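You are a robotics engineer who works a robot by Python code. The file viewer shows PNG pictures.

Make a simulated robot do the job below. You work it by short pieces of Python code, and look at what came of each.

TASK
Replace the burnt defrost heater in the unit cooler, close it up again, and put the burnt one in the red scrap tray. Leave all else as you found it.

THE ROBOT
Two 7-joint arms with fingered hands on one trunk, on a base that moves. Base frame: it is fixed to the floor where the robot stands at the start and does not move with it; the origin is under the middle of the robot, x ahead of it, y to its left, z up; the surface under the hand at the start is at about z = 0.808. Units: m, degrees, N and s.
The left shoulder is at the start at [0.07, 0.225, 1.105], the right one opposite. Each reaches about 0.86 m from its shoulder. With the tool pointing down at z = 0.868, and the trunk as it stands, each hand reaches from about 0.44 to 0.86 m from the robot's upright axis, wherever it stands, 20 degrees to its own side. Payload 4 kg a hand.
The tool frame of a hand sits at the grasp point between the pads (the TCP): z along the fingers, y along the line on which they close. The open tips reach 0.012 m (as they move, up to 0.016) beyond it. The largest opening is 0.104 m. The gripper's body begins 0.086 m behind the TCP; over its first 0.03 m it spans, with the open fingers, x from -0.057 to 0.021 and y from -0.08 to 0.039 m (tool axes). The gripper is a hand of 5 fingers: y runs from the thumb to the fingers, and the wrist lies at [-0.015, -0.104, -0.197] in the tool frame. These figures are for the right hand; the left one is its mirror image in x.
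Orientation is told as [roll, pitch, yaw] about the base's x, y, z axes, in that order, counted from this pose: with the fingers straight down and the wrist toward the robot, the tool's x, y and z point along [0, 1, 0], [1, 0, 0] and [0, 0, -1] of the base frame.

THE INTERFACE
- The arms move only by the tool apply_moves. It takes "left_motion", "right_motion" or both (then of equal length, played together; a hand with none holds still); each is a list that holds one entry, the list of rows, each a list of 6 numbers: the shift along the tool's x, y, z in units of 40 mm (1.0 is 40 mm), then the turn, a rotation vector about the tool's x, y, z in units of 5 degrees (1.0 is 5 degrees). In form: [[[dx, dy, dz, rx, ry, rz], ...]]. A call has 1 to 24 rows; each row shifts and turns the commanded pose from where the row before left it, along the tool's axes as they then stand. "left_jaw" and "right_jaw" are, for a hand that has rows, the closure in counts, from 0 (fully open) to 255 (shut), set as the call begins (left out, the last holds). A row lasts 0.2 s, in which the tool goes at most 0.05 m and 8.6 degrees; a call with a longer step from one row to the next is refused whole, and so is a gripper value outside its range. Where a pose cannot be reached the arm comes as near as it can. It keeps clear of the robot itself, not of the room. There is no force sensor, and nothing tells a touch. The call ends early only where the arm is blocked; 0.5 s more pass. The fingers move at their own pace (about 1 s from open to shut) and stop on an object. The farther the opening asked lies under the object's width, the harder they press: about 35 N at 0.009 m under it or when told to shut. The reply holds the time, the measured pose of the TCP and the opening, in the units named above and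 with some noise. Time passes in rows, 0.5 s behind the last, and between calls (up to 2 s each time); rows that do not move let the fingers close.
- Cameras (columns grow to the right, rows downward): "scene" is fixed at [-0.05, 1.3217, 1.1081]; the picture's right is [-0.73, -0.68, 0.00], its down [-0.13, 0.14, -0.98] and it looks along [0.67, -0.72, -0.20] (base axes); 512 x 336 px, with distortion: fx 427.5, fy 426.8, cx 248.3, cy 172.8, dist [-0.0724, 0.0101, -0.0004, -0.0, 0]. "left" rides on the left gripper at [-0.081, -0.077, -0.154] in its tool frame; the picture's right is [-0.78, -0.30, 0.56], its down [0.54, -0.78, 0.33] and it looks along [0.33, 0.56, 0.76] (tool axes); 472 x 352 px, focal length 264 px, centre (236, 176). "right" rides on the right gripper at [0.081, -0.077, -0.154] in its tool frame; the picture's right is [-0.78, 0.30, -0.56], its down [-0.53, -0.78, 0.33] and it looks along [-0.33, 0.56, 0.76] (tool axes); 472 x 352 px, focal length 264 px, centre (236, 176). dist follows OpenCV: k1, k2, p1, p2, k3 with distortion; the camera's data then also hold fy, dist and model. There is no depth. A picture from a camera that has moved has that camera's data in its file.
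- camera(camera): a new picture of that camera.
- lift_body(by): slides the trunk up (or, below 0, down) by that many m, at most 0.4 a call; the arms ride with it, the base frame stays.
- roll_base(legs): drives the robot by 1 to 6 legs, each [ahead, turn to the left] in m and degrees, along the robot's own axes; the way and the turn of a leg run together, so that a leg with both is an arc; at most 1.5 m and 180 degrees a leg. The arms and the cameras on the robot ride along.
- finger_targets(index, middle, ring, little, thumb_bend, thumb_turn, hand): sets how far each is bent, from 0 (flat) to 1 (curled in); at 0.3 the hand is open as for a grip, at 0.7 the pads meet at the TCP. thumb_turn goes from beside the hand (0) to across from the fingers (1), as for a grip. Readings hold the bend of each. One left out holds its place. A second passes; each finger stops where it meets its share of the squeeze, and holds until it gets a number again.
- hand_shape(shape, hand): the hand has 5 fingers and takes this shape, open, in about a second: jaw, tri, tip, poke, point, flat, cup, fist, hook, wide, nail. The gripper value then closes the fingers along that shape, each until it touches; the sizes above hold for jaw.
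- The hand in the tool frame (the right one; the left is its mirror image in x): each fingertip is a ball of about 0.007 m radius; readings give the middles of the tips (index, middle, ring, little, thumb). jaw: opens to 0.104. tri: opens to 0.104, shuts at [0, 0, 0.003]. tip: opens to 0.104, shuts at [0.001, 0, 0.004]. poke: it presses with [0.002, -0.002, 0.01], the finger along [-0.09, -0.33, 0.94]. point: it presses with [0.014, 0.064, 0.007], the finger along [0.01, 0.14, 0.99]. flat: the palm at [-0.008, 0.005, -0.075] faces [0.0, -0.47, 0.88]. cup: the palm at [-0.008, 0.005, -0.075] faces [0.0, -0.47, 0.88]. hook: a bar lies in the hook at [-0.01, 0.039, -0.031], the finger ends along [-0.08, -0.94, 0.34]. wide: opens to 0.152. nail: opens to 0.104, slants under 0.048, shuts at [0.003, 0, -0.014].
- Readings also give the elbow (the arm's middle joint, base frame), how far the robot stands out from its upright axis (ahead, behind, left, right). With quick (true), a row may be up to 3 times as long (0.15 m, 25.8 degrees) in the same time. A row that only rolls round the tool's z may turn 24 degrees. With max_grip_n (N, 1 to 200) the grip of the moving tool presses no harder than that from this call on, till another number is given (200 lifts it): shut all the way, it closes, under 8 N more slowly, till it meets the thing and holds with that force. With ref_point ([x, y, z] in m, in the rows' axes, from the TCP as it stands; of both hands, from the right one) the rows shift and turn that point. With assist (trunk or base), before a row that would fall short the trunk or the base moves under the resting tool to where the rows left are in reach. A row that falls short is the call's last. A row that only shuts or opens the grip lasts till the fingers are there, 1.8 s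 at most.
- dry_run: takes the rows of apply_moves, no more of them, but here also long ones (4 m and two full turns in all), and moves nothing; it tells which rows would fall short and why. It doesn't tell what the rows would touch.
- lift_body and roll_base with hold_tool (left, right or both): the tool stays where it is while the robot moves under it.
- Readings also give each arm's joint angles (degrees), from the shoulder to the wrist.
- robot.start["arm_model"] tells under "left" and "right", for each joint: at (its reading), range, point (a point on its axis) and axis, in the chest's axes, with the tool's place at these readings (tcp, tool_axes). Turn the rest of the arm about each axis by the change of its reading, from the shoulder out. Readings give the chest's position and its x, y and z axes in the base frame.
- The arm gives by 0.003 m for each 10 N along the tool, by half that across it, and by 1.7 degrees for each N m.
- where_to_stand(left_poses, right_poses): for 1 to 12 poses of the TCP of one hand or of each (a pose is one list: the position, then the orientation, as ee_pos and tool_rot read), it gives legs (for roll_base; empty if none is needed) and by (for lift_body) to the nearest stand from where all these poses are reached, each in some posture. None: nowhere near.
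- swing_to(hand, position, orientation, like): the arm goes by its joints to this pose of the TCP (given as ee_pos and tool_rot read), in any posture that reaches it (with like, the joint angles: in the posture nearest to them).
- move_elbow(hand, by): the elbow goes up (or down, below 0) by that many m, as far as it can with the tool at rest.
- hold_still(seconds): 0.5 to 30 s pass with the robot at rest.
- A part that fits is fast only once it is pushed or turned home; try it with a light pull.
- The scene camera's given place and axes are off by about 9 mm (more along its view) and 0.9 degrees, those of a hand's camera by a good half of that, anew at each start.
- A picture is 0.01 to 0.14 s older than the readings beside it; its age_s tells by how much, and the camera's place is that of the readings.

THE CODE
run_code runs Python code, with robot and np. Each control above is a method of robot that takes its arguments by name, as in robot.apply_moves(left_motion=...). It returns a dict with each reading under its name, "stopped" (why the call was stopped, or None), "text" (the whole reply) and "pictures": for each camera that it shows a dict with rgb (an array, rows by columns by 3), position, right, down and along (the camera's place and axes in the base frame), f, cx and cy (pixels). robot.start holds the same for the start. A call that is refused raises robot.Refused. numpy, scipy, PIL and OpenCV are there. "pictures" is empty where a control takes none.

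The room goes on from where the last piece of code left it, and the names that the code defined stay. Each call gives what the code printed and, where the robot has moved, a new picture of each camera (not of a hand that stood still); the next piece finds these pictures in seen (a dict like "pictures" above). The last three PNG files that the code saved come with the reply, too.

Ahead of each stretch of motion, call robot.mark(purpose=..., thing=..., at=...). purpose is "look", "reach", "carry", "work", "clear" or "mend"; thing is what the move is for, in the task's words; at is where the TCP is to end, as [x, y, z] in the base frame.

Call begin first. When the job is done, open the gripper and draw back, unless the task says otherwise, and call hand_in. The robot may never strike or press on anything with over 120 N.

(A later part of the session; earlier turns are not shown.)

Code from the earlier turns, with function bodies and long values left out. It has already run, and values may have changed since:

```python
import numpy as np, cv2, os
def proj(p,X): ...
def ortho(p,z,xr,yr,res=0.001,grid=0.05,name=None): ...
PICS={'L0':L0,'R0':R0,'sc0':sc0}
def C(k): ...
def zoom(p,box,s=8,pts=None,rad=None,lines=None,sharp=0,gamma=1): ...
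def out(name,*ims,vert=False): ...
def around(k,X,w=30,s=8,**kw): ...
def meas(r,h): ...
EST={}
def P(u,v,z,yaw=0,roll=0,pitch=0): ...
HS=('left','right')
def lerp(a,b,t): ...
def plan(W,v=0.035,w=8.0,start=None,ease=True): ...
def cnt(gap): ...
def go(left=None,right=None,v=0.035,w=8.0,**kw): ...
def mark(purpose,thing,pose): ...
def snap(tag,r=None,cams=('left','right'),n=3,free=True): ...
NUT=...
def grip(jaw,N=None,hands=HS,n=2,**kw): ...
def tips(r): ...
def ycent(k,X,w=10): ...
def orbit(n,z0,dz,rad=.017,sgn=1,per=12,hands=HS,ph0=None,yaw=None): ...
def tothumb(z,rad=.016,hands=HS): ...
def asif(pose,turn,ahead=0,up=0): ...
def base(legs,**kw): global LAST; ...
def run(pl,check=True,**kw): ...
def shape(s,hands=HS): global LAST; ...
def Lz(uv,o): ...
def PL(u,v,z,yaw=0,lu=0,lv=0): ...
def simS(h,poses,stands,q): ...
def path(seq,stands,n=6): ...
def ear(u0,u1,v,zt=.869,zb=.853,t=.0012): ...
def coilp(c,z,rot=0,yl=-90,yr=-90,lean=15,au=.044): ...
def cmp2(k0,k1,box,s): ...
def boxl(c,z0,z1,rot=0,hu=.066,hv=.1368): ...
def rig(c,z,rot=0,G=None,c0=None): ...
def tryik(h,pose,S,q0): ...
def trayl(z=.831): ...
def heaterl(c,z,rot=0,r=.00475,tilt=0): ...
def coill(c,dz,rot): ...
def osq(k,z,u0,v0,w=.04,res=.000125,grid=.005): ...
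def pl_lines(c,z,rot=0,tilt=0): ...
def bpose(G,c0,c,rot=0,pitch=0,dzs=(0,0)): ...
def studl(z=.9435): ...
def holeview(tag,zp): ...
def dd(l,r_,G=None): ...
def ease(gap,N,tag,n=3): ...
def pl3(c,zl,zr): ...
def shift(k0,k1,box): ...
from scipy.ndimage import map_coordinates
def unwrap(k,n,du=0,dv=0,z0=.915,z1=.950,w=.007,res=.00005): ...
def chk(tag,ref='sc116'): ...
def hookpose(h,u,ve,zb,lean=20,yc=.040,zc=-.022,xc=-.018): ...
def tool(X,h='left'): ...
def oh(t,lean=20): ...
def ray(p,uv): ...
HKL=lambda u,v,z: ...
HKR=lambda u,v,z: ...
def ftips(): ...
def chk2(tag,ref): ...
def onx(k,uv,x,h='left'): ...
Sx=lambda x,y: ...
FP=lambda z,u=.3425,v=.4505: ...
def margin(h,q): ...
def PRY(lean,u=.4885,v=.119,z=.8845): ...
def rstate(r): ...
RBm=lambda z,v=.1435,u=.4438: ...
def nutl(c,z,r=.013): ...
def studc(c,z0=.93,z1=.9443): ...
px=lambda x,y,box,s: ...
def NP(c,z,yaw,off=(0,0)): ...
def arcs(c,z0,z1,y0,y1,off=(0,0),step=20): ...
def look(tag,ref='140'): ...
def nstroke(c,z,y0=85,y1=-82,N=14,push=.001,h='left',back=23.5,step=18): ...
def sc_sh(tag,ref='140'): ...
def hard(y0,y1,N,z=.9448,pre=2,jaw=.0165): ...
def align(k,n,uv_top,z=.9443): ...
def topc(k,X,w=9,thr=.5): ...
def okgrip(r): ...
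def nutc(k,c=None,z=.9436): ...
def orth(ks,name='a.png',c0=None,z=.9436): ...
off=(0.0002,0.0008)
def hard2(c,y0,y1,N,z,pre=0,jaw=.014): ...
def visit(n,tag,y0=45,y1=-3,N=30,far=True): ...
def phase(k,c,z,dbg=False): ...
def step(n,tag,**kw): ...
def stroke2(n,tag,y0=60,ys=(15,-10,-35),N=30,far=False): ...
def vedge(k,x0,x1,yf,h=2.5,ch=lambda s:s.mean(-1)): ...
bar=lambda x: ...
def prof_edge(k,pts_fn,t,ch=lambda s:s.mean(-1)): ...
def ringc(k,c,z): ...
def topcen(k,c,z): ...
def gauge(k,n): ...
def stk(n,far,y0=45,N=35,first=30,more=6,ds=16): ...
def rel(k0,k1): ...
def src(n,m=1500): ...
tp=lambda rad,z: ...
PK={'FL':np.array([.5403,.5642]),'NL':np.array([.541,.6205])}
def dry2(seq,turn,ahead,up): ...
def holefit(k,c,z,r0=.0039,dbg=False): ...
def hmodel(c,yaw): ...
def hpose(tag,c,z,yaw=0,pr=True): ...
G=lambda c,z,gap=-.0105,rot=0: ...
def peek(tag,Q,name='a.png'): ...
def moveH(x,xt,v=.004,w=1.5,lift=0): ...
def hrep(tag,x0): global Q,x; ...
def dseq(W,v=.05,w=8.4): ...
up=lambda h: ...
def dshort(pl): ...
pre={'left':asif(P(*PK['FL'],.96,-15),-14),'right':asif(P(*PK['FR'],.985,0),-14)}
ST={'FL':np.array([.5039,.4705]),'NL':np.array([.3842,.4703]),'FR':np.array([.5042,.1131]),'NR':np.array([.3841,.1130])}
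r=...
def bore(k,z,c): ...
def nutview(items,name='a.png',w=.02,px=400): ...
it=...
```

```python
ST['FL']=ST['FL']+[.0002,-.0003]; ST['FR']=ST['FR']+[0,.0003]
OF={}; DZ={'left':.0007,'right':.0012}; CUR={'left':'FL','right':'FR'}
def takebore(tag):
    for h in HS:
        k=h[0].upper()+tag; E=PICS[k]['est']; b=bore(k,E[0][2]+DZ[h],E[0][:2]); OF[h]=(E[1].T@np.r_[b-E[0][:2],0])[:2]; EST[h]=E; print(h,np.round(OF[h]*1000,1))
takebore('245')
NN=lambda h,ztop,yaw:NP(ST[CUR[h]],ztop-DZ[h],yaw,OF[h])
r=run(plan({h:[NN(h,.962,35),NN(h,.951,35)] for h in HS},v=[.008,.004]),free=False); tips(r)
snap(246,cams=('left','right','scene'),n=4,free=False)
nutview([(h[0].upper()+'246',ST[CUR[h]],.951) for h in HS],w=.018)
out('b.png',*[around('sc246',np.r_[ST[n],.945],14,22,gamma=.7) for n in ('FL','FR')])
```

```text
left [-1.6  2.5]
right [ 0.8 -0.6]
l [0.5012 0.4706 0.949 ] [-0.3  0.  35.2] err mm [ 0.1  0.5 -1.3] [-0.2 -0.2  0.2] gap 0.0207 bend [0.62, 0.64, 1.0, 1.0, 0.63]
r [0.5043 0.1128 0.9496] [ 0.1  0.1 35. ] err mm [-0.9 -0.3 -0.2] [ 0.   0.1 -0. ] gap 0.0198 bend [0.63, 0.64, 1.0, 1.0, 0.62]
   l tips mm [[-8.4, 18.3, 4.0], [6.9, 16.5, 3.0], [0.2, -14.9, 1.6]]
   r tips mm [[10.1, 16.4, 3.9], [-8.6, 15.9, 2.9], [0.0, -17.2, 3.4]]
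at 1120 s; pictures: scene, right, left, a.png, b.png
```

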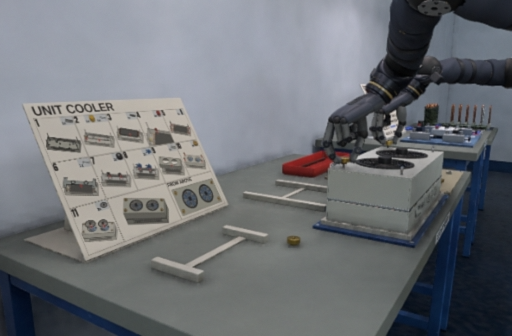

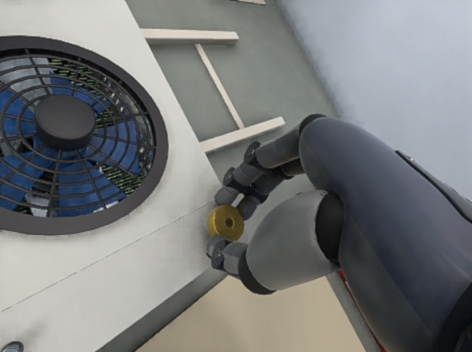

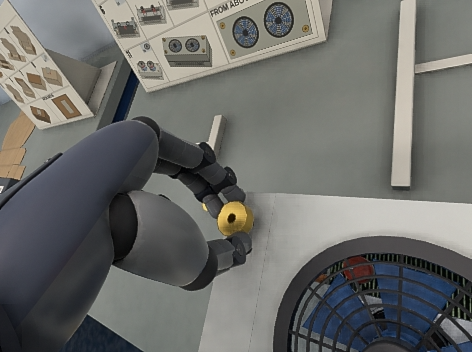

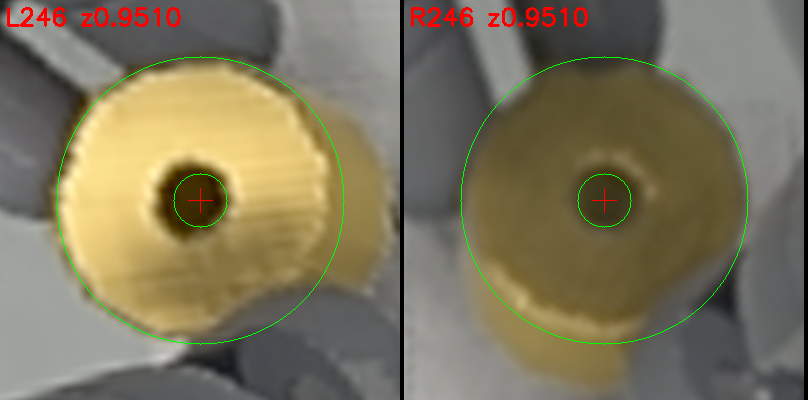

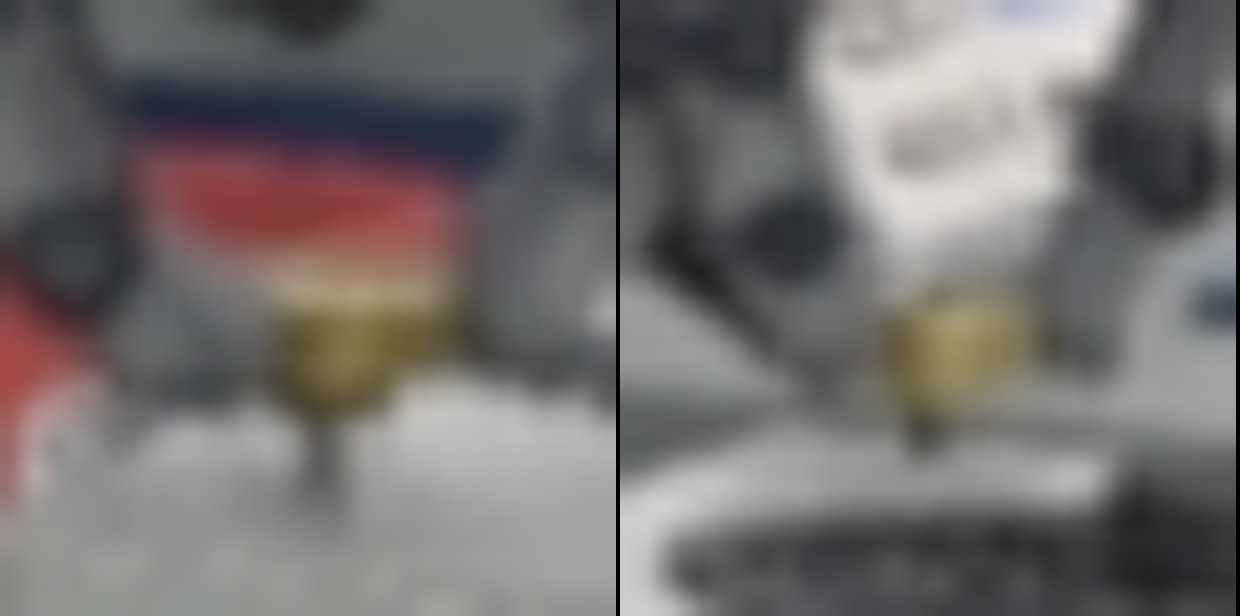

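```python
mark('work','far thumb nuts: screw on',P(*ST['FR'],.941,-25))
pl={h:[NN(h,.948,35),NN(h,.9455,33)]+[NN(h,.9446,y) for y in np.linspace(33,-25,8)[1:]] for h in HS}
r=run(pl,free=False); tips(r)
snap(247,cams=('left','right'),n=3,free=False)
for h in HS: NUT[CUR[h]]=ST[CUR[h]].copy()
tothumb(.9410)
r=run(orbit(3,.9410,-.0016,rad=.0122,sgn=-1),free=False); tips(r)
snap(248,cams=('left','right','scene'),n=4,free=False)
out('a.png',*[around(h[0].upper()+t,np.r_[ST[CUR[h]],.944],24,8,gamma=.75) for h in HS for t in ('247','248')])
```

```text
l [0.5046 0.473  0.9447] [ -0.5  -0.3 -24.6] err mm [2.1 0.3 0.8] [-0.6 -0.1  0.4] gap 0.0197 bend [0.61, 0.64, 1.0, 1.0, 0.63]
r [0.5036 0.1114 0.9456] [ -0.1   0.1 -25. ] err mm [-0.8 -1.   2.2] [-0.   0.1  0. ] gap 0.0195 bend [0.63, 0.65, 1.0, 1.0, 0.62]
   l tips mm [[-8.4, 18.3, 4.0], [9.2, 16.0, 3.1], [0.2, -14.9, 1.6]]
   r tips mm [[7.7, 16.5, 4.5], [-9.5, 13.8, 3.4], [0.5, -19.8, 3.2]]
l [0.5308 0.4588 0.9435] [ -0.5  -0.2 -24.5] err mm [-0.9  1.   1.1] [-0.5  0.   0.5] gap 0.0738 bend [0.43, 0.43, 0.95, 0.96, 0.41]
r [0.5317 0.1016 0.9445] [ -0.2   0.2 -24.7] err mm [0.1 1.2 2.1] [-0.1  0.3  0.3] gap 0.0732 bend [0.43, 0.43, 0.95, 0.96, 0.4]
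   l tips mm [[-8.2, 42.1, 3.3], [9.0, 42.1, 4.5], [1.8, -46.9, 2.0]]
   r tips mm [[9.1, 42.0, 4.5], [-7.1, 42.2, 4.0], [-0.2, -48.5, 3.0]]
at 1133 s; pictures: scene, right, left, a.png
```

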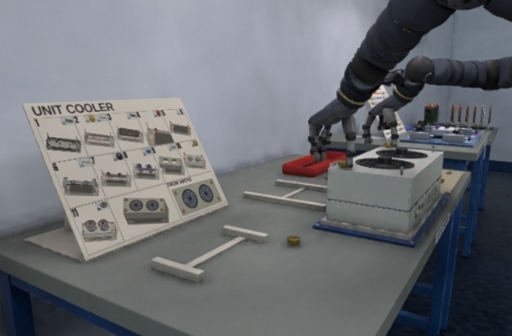

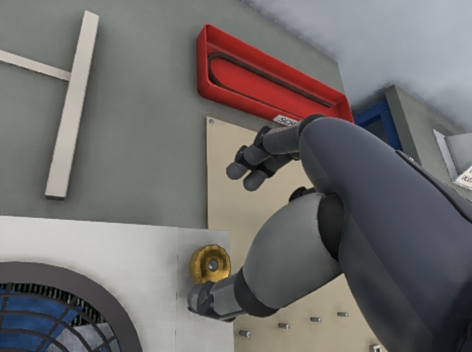

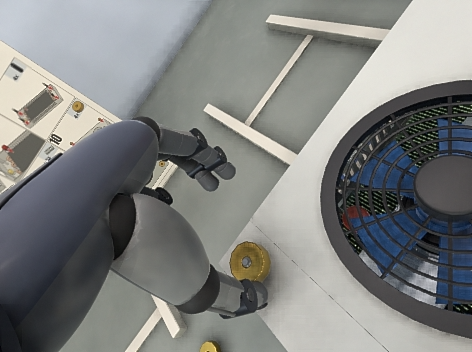

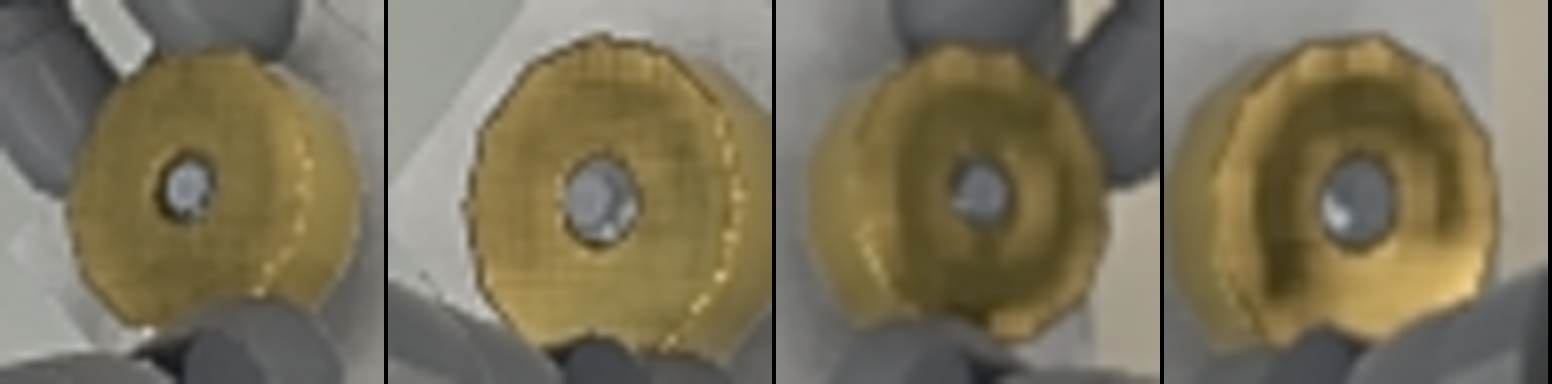

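```python
r=run(orbit(3,.9384,-.0014,rad=.0120,sgn=-1),free=False); tips(r)
snap('249a',cams=('left','right'),n=3,free=False)
r=run(plan({h:[NP(ST[CUR[h]],.9405,-15,off if h=='left' else (0,.0008))] for h in HS},v=.012),jaw=cnt(.046))
snap(249,cams=('left','right','scene'),n=5)
out('a.png',*[around(k,np.r_[ST[n],.9415],24,8,gamma=.75) for k,n in (('L249','FL'),('L24','FL'),('R249','FR'),('R24','FR'))])
out('b.png',*[around(k,np.r_[ST['FL'],.938],14,22,gamma=.7) for k in ('sc249','sc1')])
for h in HS:
    k=h[0].upper()+'249'; print(h,np.round((PICS[k]['est'][0]-EST[h][0])*1000,1),nutc(k,ST[CUR[h]],.9415),phase(k,ST[CUR[h]],.9415))
print([(k,ycent(k,np.r_[ST['FL'],.9365],8)) for k in ('sc0','sc1','sc23','sc249')])
```

```text
l [0.5307 0.4595 0.9434] [ -0.6  -0.1 -24.7] err mm [-1.3  1.8  3.4] [-0.6  0.2  0.3] gap 0.0739 bend [0.43, 0.43, 0.95, 0.96, 0.41]
r [0.5305 0.1005 0.944 ] [ -0.1   0.2 -24.9] err mm [-1.3  0.2  4. ] [-0.   0.2  0.1] gap 0.0725 bend [0.43, 0.43, 0.95, 0.96, 0.41]
   l tips mm [[-8.2, 42.1, 3.3], [9.0, 42.1, 4.5], [-1.0, -48.4, 3.1]]
   r tips mm [[9.1, 42.0, 4.5], [-7.1, 42.2, 4.0], [1.3, -47.9, 2.3]]
l [0.5039 0.4709 0.943 ] [ -0.5   0.1 -14.8] err mm [0.7 0.7 2.5] [-0.5  0.2  0.2] gap 0.0425 bend [0.52, 0.53, 0.95, 0.96, 0.54]
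r [0.5047 0.1142 0.9434] [ -0.3  -0.1 -15.1] err mm [1.3 0.6 2.9] [-0.3 -0.  -0.1] gap 0.0445 bend [0.52, 0.52, 0.96, 0.97, 0.54]
left [0.1 0.6 1.6] [0.503  0.4708] (np.float64(0.1), np.float64(0.094))
right [0.5 0.2 1.8] [0.504  0.1143] (np.float64(7.3), np.float64(0.101))
[('sc0', array([ 342.03,  160.56, 3838.  ])), ('sc1', array([ 342.04,  160.65, 3866.5 ])), ('sc23', array([ 341.88,  160.44, 3793.  ])), ('sc249', array([ 343.13,  160.71, 3335.  ]))]
at 1142 s; pictures: scene, right, left, a.png, b.png
```

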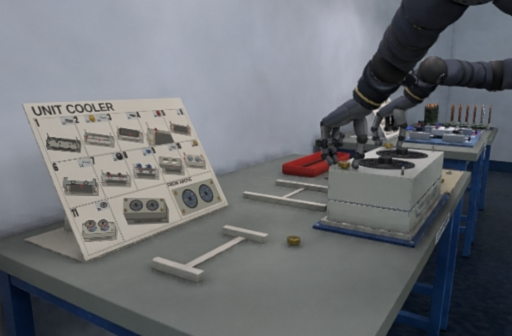

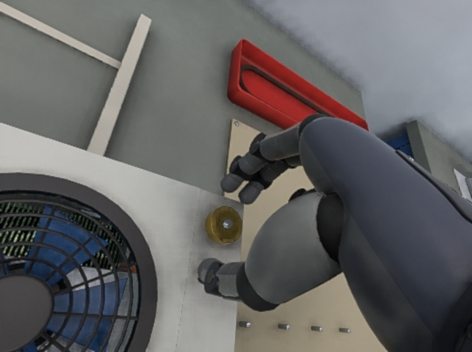

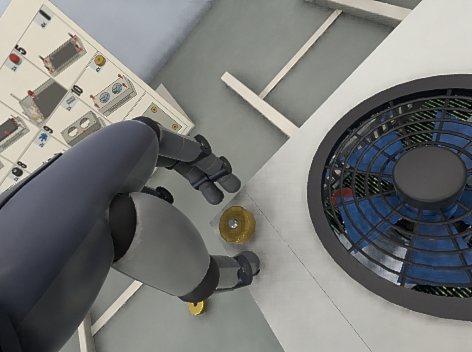

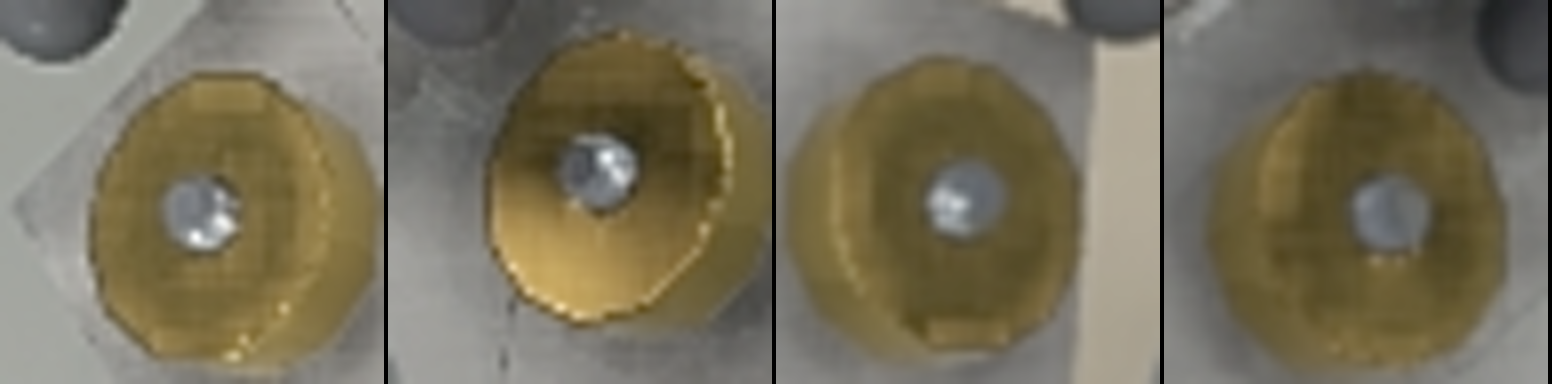

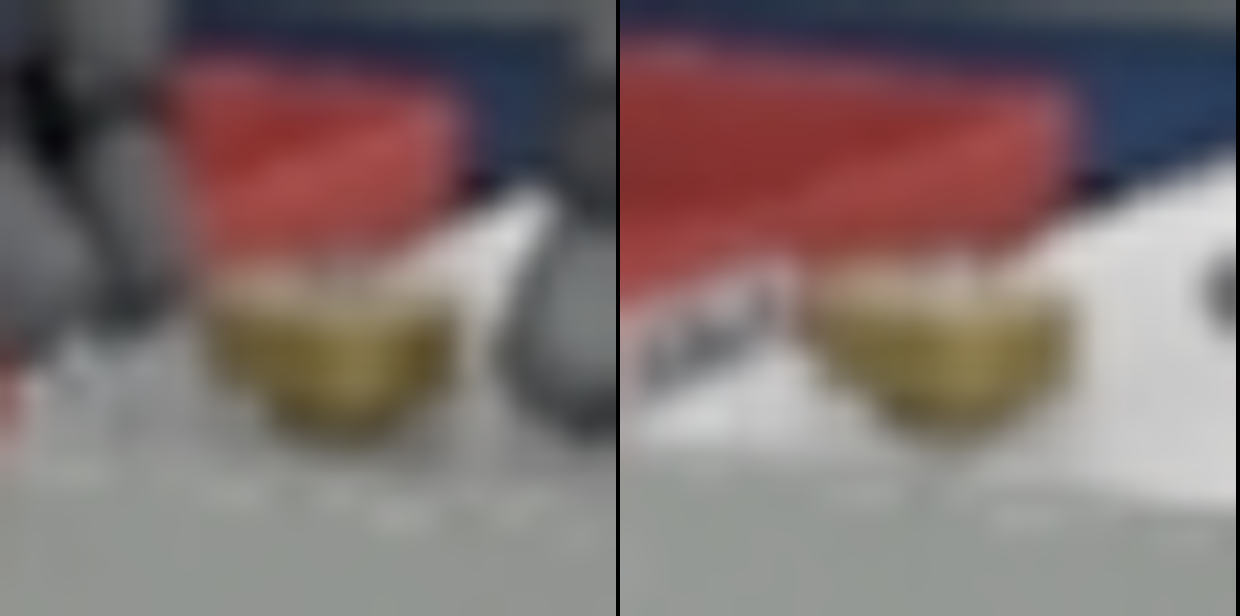

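```python
def rebaseF(tag):
    snap(tag,cams=('left','right'),n=3,free=False)
    for h in HS:
        k=h[0].upper()+tag; EST[h]=PICS[k]['est']; c=nutc(k,ST[CUR[h]],.9415); ST[CUR[h]]=.5*ST[CUR[h]]+.5*c; print(h,np.round(EST[h][0],4),np.round(c,4))
OFT={'left':(.0002,.0008),'right':(0,.0008)}
def tighten(tag,y0,steps=(24,16,16,16),N=20,z=.9411,hands=HS):
    y=dict(y0); last={h:phase(h[0].upper()+tag,ST[CUR[h]],.9415)[0] for h in hands}; cum={h:0 for h in hands}; tot=0; act=list(hands); stall={h:0 for h in hands}
    for i,s in enumerate(steps):
        pl={h:[NP(ST[CUR[h]],z,y[h],OFT[h])]*(2 if i==0 else 0)+[NP(ST[CUR[h]],z,yy,OFT[h]) for yy in np.linspace(y[h],y[h]-s,int(np.ceil(s/8.4))+1)[1:]] for h in act}
        r=run(pl,check=False,jaw=cnt(.016) if i==0 else None,max_grip_n=N,free=False,quiet=True); tot+=s
        snap(tag+'t%d'%i,cams=tuple(act),n=2,free=False); o=[]
        for h in list(act):
            y[h]-=s; p_=phase(h[0].upper()+tag+'t%d'%i,ST[CUR[h]],.9415)[0]; d=(p_-last[h]+5)%30-5; cum[h]+=d; last[h]=p_
            e=(meas(r,h)[0]-EST[h][0])*1000; th=r[h+'_fingertips'][4][0]*1000; o.append('%s +%.0f (cum %.0f) th%.0f err%s'%(h[0],d,cum[h],th,np.round(e,1)))
            stall[h]=stall[h]+1 if d<5 else 0
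            if stall[h]>=2 or abs(th)>7 or np.linalg.norm(e[:2])>4.5: act.remove(h)
        print(tot,*o)
        if not act: break
    r=run({h:[EST[h]]*2 for h in hands},check=False,jaw=cnt(.044),free=False,quiet=True)
    snap(tag+'e',cams=tuple(hands)+('scene',),n=4,free=False)
    print('after',[(h,phase(h[0].upper()+tag+'e',ST[CUR[h]],.9415)[0],last[h],y[h]) for h in hands]); return y
rebaseF('250')
mark('work','far thumb nuts: tighten',P(*ST['FR'],.941,-80))
y=tighten('250',{'left':-15,'right':-15},steps=(22,16,16,16,16))
out('a.png',*[around(k,np.r_[ST[n],.9415],24,8,gamma=.75) for k,n in (('L250','FL'),('L250e','FL'),('R250','FR'),('R250e','FR'))])
```

```text
left [0.5036 0.4712 0.9433] [0.5034 0.4712]
right [0.5044 0.114  0.9436] [0.5043 0.114 ]
22 l +9 (cum 9) th-4 err[-1.1  0.8 -0.5] r +12 (cum 12) th-1 err[-0.6 -0.1  0.5]
38 l +6 (cum 15) th-2 err[-2.3 -0.5 -0. ] r +18 (cum 30) th1 err[-1.  -0.2  1. ]
54 l +10 (cum 25) th-2 err[-1.5 -1.  -0.5] r +17 (cum 48) th-1 err[-0.8 -0.2  1. ]
70 l +13 (cum 38) th-2 err[-1.3 -0.9 -0.4] r +4 (cum 52) th2 err[-0.8  0.5  1.4]
86 l +11 (cum 49) th-2 err[-2.2  0.3 -0.8] r +1 (cum 53) th-2 err[-2.3 -1.1  1. ]
after [('left', np.float64(18.3), np.float64(19.4), -101), ('right', np.float64(0.3), np.float64(0.1), -101)]
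at 1150 s; pictures: scene, right, left, a.png
```

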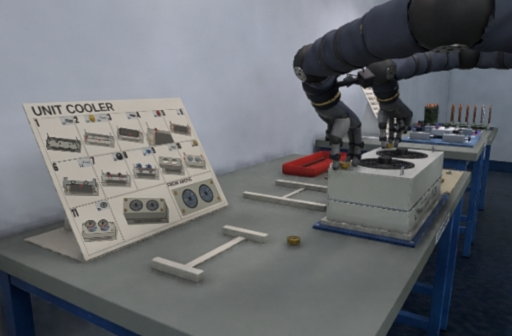

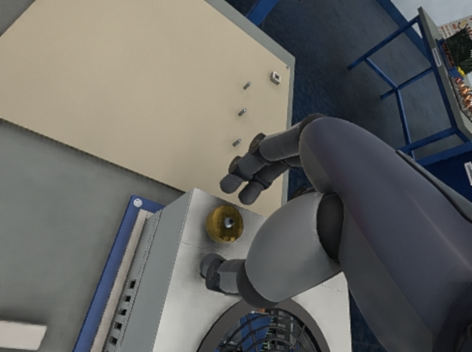

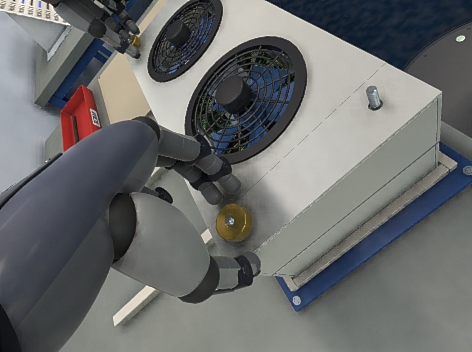

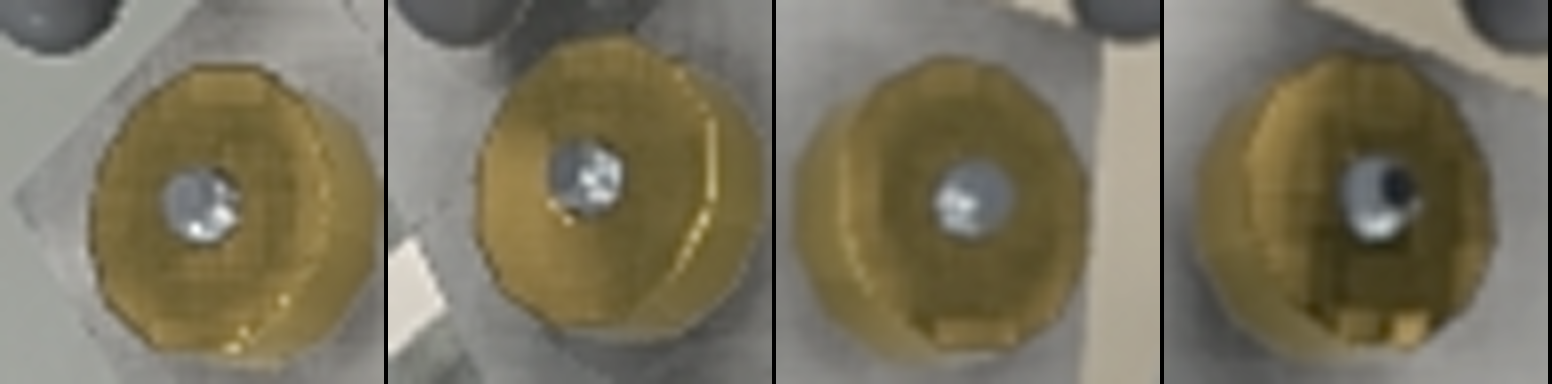

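```python
rebaseF('251')
mark('work','far thumb nuts: tighten',P(*ST['FR'],.941,-145))
y=tighten('251',y,steps=(16,16,16),N=24)
```

```text
left [0.5024 0.4712 0.9415] [0.5028 0.4694]
right [0.5027 0.1137 0.9423] [0.5029 0.1133]
16 l +2 (cum 2) th-3 err[ 2.1 -0.1 -0.5] r +-1 (cum -1) th0 err[ 1.8 -0.9 -0. ]
32 l +2 (cum 4) th-4 err[ 2.7 -1.2 -1.1] r +2 (cum 1) th-1 err[-0.1  1.9 -0. ]
after [('left', np.float64(22.1), np.float64(21.9), -133), ('right', np.float64(2.4), np.float64(0.8), -133)]
at 1154 s; pictures: scene, right, left
```

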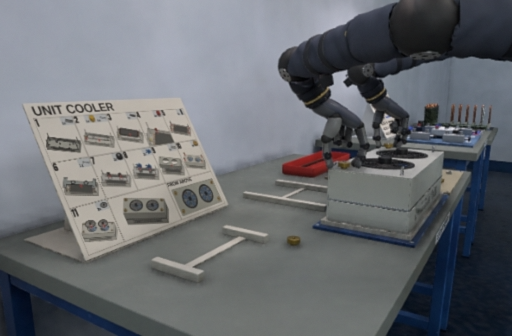

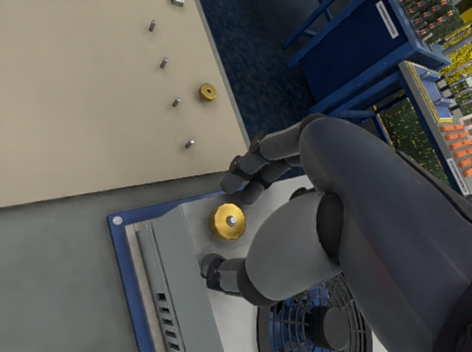

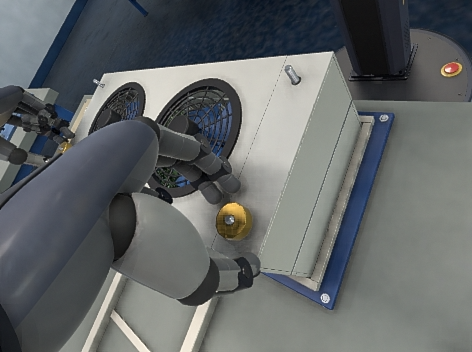

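```python
mark('reach','near thumb nuts',P(*PK['NR'],.821,0))
e={h:EST[h] for h in HS}
r=go(left=[(e['left'][0]+[0,0,.022],e['left'][1]),P(.53,.56,.965,-70),P(*PK['NL'],.89,-15),P(*PK['NL'],.838,-15)],
     right=[(e['right'][0]+[0,0,.022],e['right'][1]),P(.45,.02,.965,-70),P(*PK['NR'],.90,0),P(*PK['NR'],.846,0)],v=[.012,.03,.03,.02],w=8.4,jaw=cnt(.042),max_grip_n=12)
snap(252,cams=('left','right'),n=4)
for h,n,z in (('left','NL',.812),('right','NR',.8207)):
    k=h[0].upper()+'252'; b=bore(k,z,PK[n]); print(n,np.round(b,4),np.round((PICS[k]['est'][0]-EST[h][0])*1000,1)); PK[n]=b
nutview([('L252',PK['NL'],.812),('R252',PK['NR'],.8207)])
```

```text
l [0.5416 0.6211 0.8368] [ -0.1   0.1 -15.1] err mm [ 0.6  0.6 -1.2] [-0.1  0.1 -0.1] gap 0.0425 bend [0.54, 0.54, 0.95, 0.96, 0.53]
r [ 0.3855 -0.0696  0.8446] [0.2 0.  0. ] err mm [-0.5  3.4 -1.4] [ 0.2 -0.   0. ] gap 0.042 bend [0.54, 0.54, 0.95, 0.96, 0.54]
NL [0.5413 0.6213] [ 0.8 -0.6 -0.4]
NR [ 0.3845 -0.0757] [ 0.4  1.5 -1.2]
at 1159 s; pictures: scene, right, left, a.png
```

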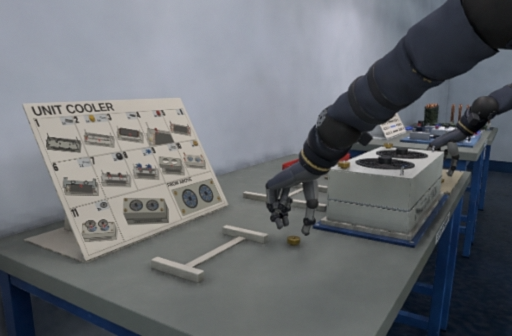

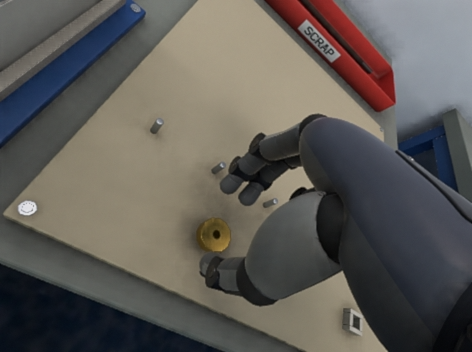

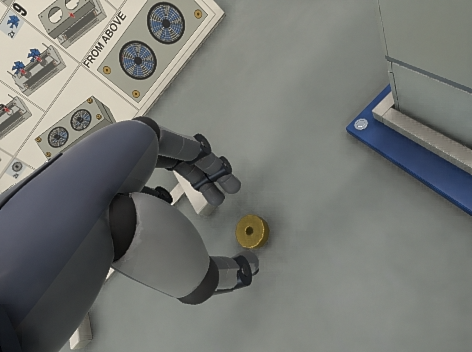

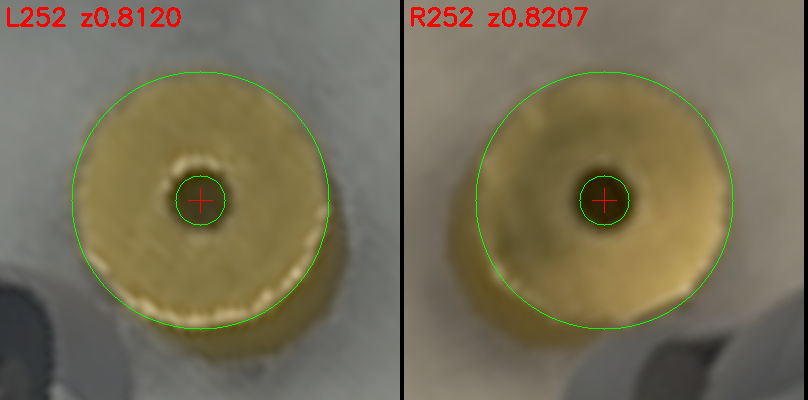

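```python
for h in HS: EST[h]=PICS[h[0].upper()+'252']['est']
CUR={'left':'NL','right':'NR'}
r=go(left=P(*PK['NL'],.8124,-15),right=P(*PK['NR'],.8212,0),v=.012,quiet=True)
r=grip(cnt(.018),N=12,n=2); tips(r); DZ={'left':.812-meas(r,'left')[0][2],'right':.8207-meas(r,'right')[0][2]}; print(DZ)
mark('carry','near thumb nuts',P(*ST['NR'],.945,0))
r=go(left=[P(*PK['NL'],.83,-15),P(.51,.60,.93,5),P(.43,.53,.98,32),P(*ST['NL'],.976,48)],
     right=[P(*PK['NR'],.84,0),P(.385,-.04,.94,3),P(.385,.05,.983,7),P(*ST['NR'],.976,10)],v=[.012,.03,.03,.02],free=False); tips(r)
snap(253,cams=('left','right','scene'),n=5,free=False)
it=[]
for h in HS:
    n=CUR[h]; k=h[0].upper()+'253'; E=PICS[k]['est']; b=bore(k,E[0][2]+DZ[h],E[0][:2]); print(n,np.round((E[0]-EST[h][0])*1000,1),'bore-stud',np.round((b-ST[n])*1000,1))
    it+=[(k,ST[n],E[0][2]+DZ[h]),(k,ST[n],.9443)]
nutview(it,w=.016)
```

```text
l [0.5403 0.622  0.8121] [  0.3  -0.1 -15. ] err mm [-0.8  0.5 -0.3] [ 0.2 -0.1  0. ] gap 0.0202 bend [0.63, 0.64, 1.0, 1.0, 0.62]
r [ 0.385  -0.0753  0.8202] [0.2 0.1 0. ] err mm [ 0.5  0.3 -0.8] [ 0.1  0.1 -0. ] gap 0.0223 bend [0.62, 0.63, 1.0, 1.0, 0.62]
   l tips mm [[-9.3, 17.1, 4.3], [9.3, 14.4, 3.1], [0.6, -17.3, 1.7]]
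   r tips mm [[8.4, 18.8, 3.1], [-9.0, 17.3, 3.0], [0.6, -15.6, 1.9]]
{'left': np.float64(-9.999999999987796e-05), 'right': np.float64(0.000500000000000056)}
l [0.3845 0.4709 0.9755] [-0.2 -0.2 47.8] err mm [ 0.3  0.6 -0.5] [ 0.  -0.3 -0.2] gap 0.0184 bend [0.62, 0.63, 0.99, 1.0, 0.63]
r [0.384  0.1124 0.9749] [-0.1 -0.4  9.9] err mm [-0.1 -0.6 -1.1] [-0.  -0.4 -0.1] gap 0.0222 bend [0.62, 0.64, 1.0, 1.0, 0.62]
   l tips mm [[-9.3, 17.1, 4.3], [9.4, 14.8, 4.0], [-0.2, -17.5, 2.8]]
   r tips mm [[8.1, 17.0, 4.7], [-9.3, 16.0, 2.7], [1.2, -15.2, 2.0]]
NL [ 0.6  0.6 -0.4] bore-stud [2.7 0.2]
NR [ 0.5 -0.2 -1.5] bore-stud [2.7 1.2]
at 1165 s; pictures: scene, right, left, a.png
```

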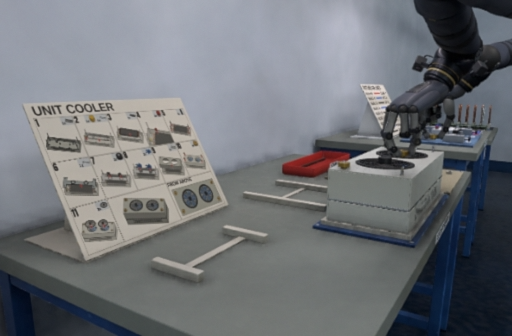

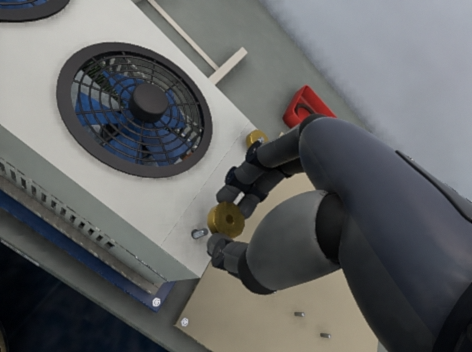

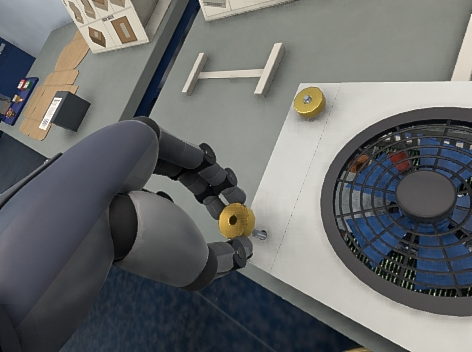

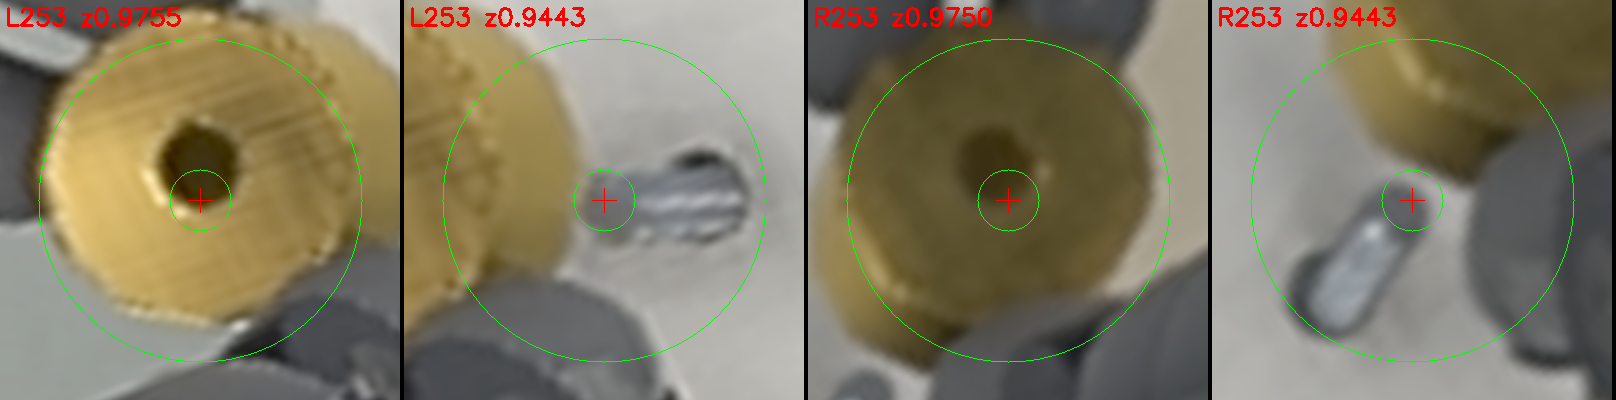

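```python
ST['NL']=ST['NL']+[-.0008,-.0002]; ST['NR']=ST['NR']+[-.0007,.0008]
takebore('253'); Y={'left':48,'right':10}
r=run(plan({h:[NN(h,.962,Y[h]),NN(h,.951,Y[h])] for h in HS},v=[.008,.004]),free=False); tips(r)
snap(254,cams=('left','right','scene'),n=4,free=False)
nutview([(h[0].upper()+'254',ST[CUR[h]],.951) for h in HS],w=.018)
out('b.png',*[around('sc254',np.r_[ST[n],.945],14,22,gamma=.7) for n in ('NL','NR')])
```

```text
left [-1.8  1.1]
right [1.  2.4]
l [0.3818 0.4703 0.9508] [-0.1 -0.1 48.2] err mm [ 0.5 -0.2 -0.3] [ 0.  -0.1  0.2] gap 0.0193 bend [0.62, 0.64, 1.0, 1.0, 0.63]
r [0.3804 0.1118 0.9513] [ 0.2  0.2 10. ] err mm [-0.8 -0.6  0.8] [ 0.2  0.2 -0. ] gap 0.0223 bend [0.62, 0.63, 1.0, 1.0, 0.62]
   l tips mm [[-9.3, 17.1, 4.3], [8.2, 14.7, 3.3], [-0.2, -17.5, 2.8]]
   r tips mm [[9.3, 18.1, 4.0], [-7.9, 16.9, 3.1], [-0.2, -14.9, 2.3]]
at 1167 s; pictures: scene, right, left, a.png, b.png
```

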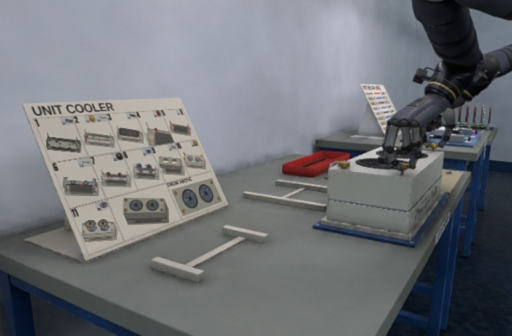

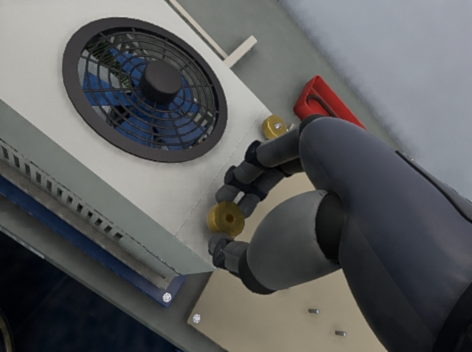

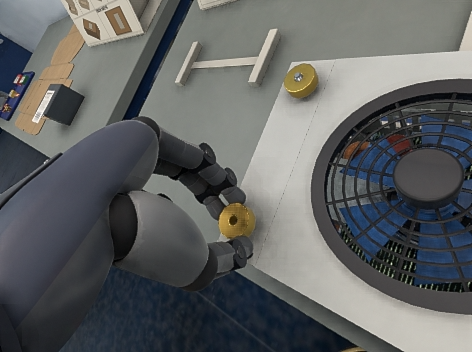

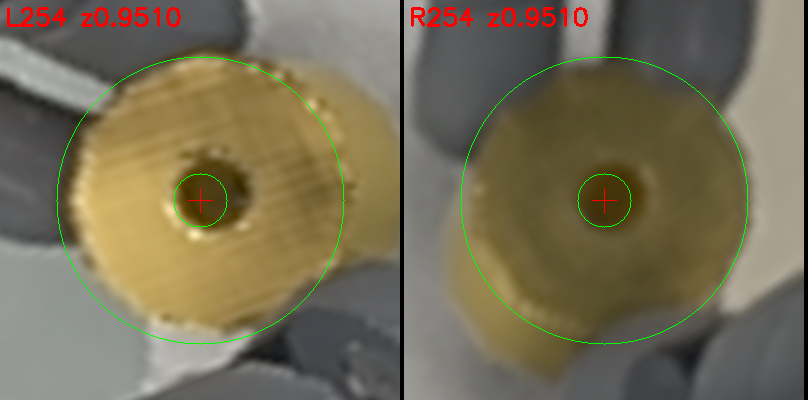

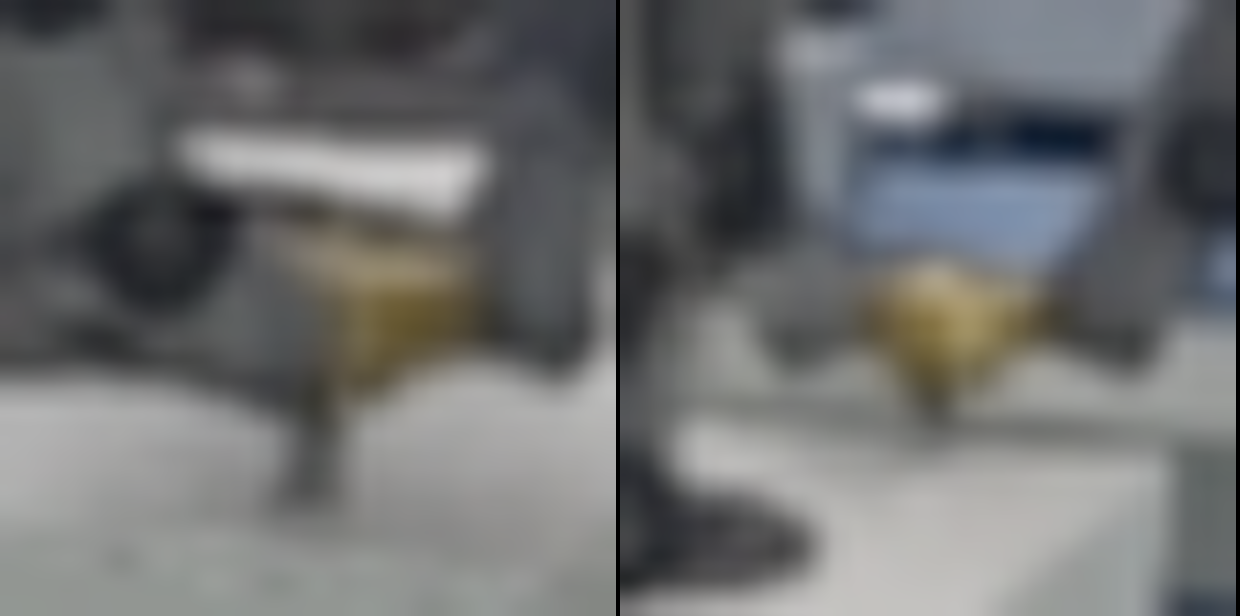

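```python
mark('work','near thumb nuts: screw on',P(*ST['NR'],.941,-30))
Y1={'left':18,'right':-30}
pl={h:[NN(h,.948,Y[h]),NN(h,.9455,Y[h]-2)]+[NN(h,.9446,y) for y in np.linspace(Y[h]-2,Y1[h],6)[1:]] for h in HS}
r=run(pl,free=False); tips(r)
snap(255,cams=('left','right'),n=3,free=False)
for h in HS: NUT[CUR[h]]=ST[CUR[h]].copy()
tothumb(.9410)
r=run(orbit(3,.9410,-.0016,rad=.0122,sgn=-1),free=False); tips(r)
snap(256,cams=('left','right','scene'),n=4,free=False)
out('a.png',*[around(h[0].upper()+t,np.r_[ST[CUR[h]],.944],24,8,gamma=.75) for h in HS for t in ('255','256')])
```

```text
l [0.3827 0.4734 0.9449] [ 0.  -0.1 18.4] err mm [0.9 1.9 0.2] [ 0.  -0.1  0.4] gap 0.0192 bend [0.62, 0.64, 0.99, 1.0, 0.63]
r [0.3804 0.1137 0.9453] [ -0.1   0.2 -30. ] err mm [-0.4 -0.4  1.2] [0.  0.2 0. ] gap 0.0196 bend [0.61, 0.63, 1.0, 1.0, 0.63]
   l tips mm [[-8.6, 17.9, 4.9], [8.6, 15.1, 4.5], [-0.2, -16.6, 2.8]]
   r tips mm [[9.3, 18.1, 4.0], [-8.9, 17.3, 2.6], [2.0, -16.3, 3.2]]
l [0.4108 0.4792 0.9452] [ 0.1  0.1 18.4] err mm [-1.3 -0.8  2.8] [0.1 0.1 0.4] gap 0.071 bend [0.43, 0.43, 0.95, 0.96, 0.42]
r [0.4081 0.0977 0.9447] [ -0.1   0.2 -29.8] err mm [-1.4 -0.7  2.3] [0.  0.2 0.2] gap 0.0744 bend [0.43, 0.43, 0.95, 0.97, 0.4]
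   l tips mm [[-8.6, 42.8, 4.3], [8.8, 41.6, 4.1], [0.1, -47.0, 2.4]]
   r tips mm [[8.6, 41.5, 3.7], [-9.0, 41.7, 3.9], [3.5, -47.9, 3.1]]
at 1179 s; pictures: scene, right, left, a.png
```

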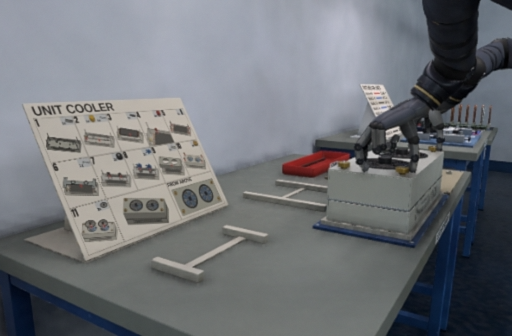

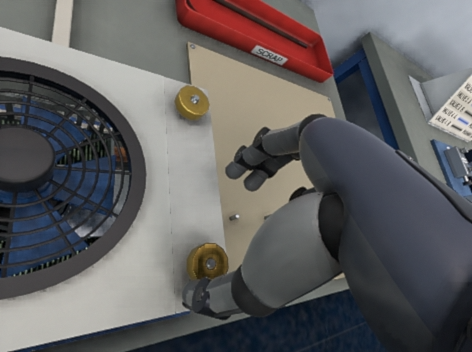

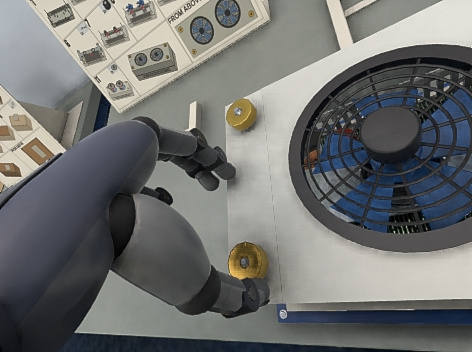

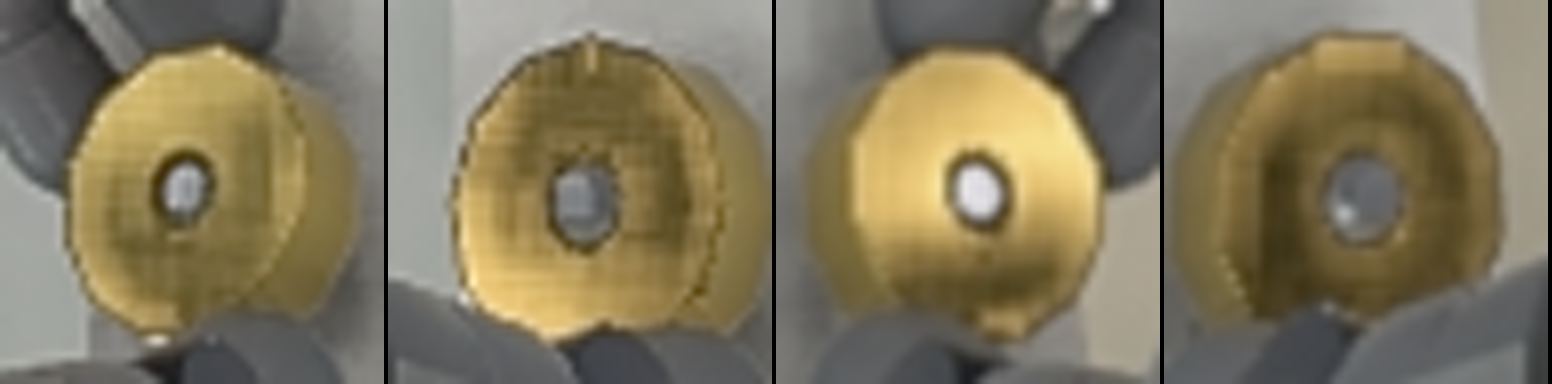

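```python
r=run(orbit(4,.9372,-.0020,rad=.0120,sgn=-1),free=False); tips(r)
Y2={'left':30,'right':-18}
r=run(plan({h:[NP(ST[CUR[h]],.9385,Y2[h],OFT[h])] for h in HS},v=.012),jaw=cnt(.046))
rebaseF('257'); snap('257',cams=('scene',),n=5)
out('a.png',*[around(k,np.r_[ST[n],.9415],24,8,gamma=.75) for k,n in (('L257','NL'),('L5','NL'),('R257','NR'),('R5','NR'))])
out('b.png',*[around(k,np.r_[ST[n],.938],14,14,gamma=.7) for n in ('NL','NR') for k in ('sc257','sc1')])
print([(k,ycent(k,np.r_[ST['NL'],.9365],8)) for k in ('sc0','sc1','sc257')])
```

```text
l [0.4067 0.4844 0.9407] [ 0.2  0.4 17.2] err mm [-5.5  4.4  2.5] [ 0.1  0.4 -0.8] gap 0.0699 bend [0.43, 0.43, 0.95, 0.96, 0.44]
r [0.4074 0.1001 0.9441] [ -0.2   0.2 -29.9] err mm [-2.3  1.8  5.9] [-0.1  0.3  0.1] gap 0.071 bend [0.43, 0.43, 0.95, 0.96, 0.43]
   l tips mm [[-8.6, 42.8, 4.3], [7.7, 42.5, 4.0], [-10.9, -43.8, 3.4]]
   r tips mm [[8.6, 41.5, 3.7], [-9.0, 41.7, 3.9], [2.3, -45.1, 3.7]]
l [0.3818 0.4707 0.9429] [-0.   0.1 30.2] err mm [-1.   1.2  4.4] [-0.1  0.1  0.2] gap 0.0454 bend [0.53, 0.52, 0.96, 0.96, 0.52]
   off by [-0.001   0.0012  0.0044]
r [0.3829 0.1166 0.9439] [ -0.1   0.2 -18.1] err mm [0.2 2.6 5.4] [-0.   0.2 -0.1] gap 0.0468 bend [0.52, 0.52, 0.95, 0.96, 0.51]
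   off by [0.0002 0.0026 0.0054]
left [0.3822 0.4697 0.9423] [0.3842 0.4702]
right [0.3823 0.1149 0.9439] [0.3853 0.1132]
[('sc0', array([ 401.63,  170.97, 1906.  ])), ('sc1', array([ 401.61,  170.95, 1985.5 ])), ('sc257', array([ 401.07,  170.73, 1769.5 ]))]
at 1191 s; pictures: scene, right, left, a.png, b.png
```

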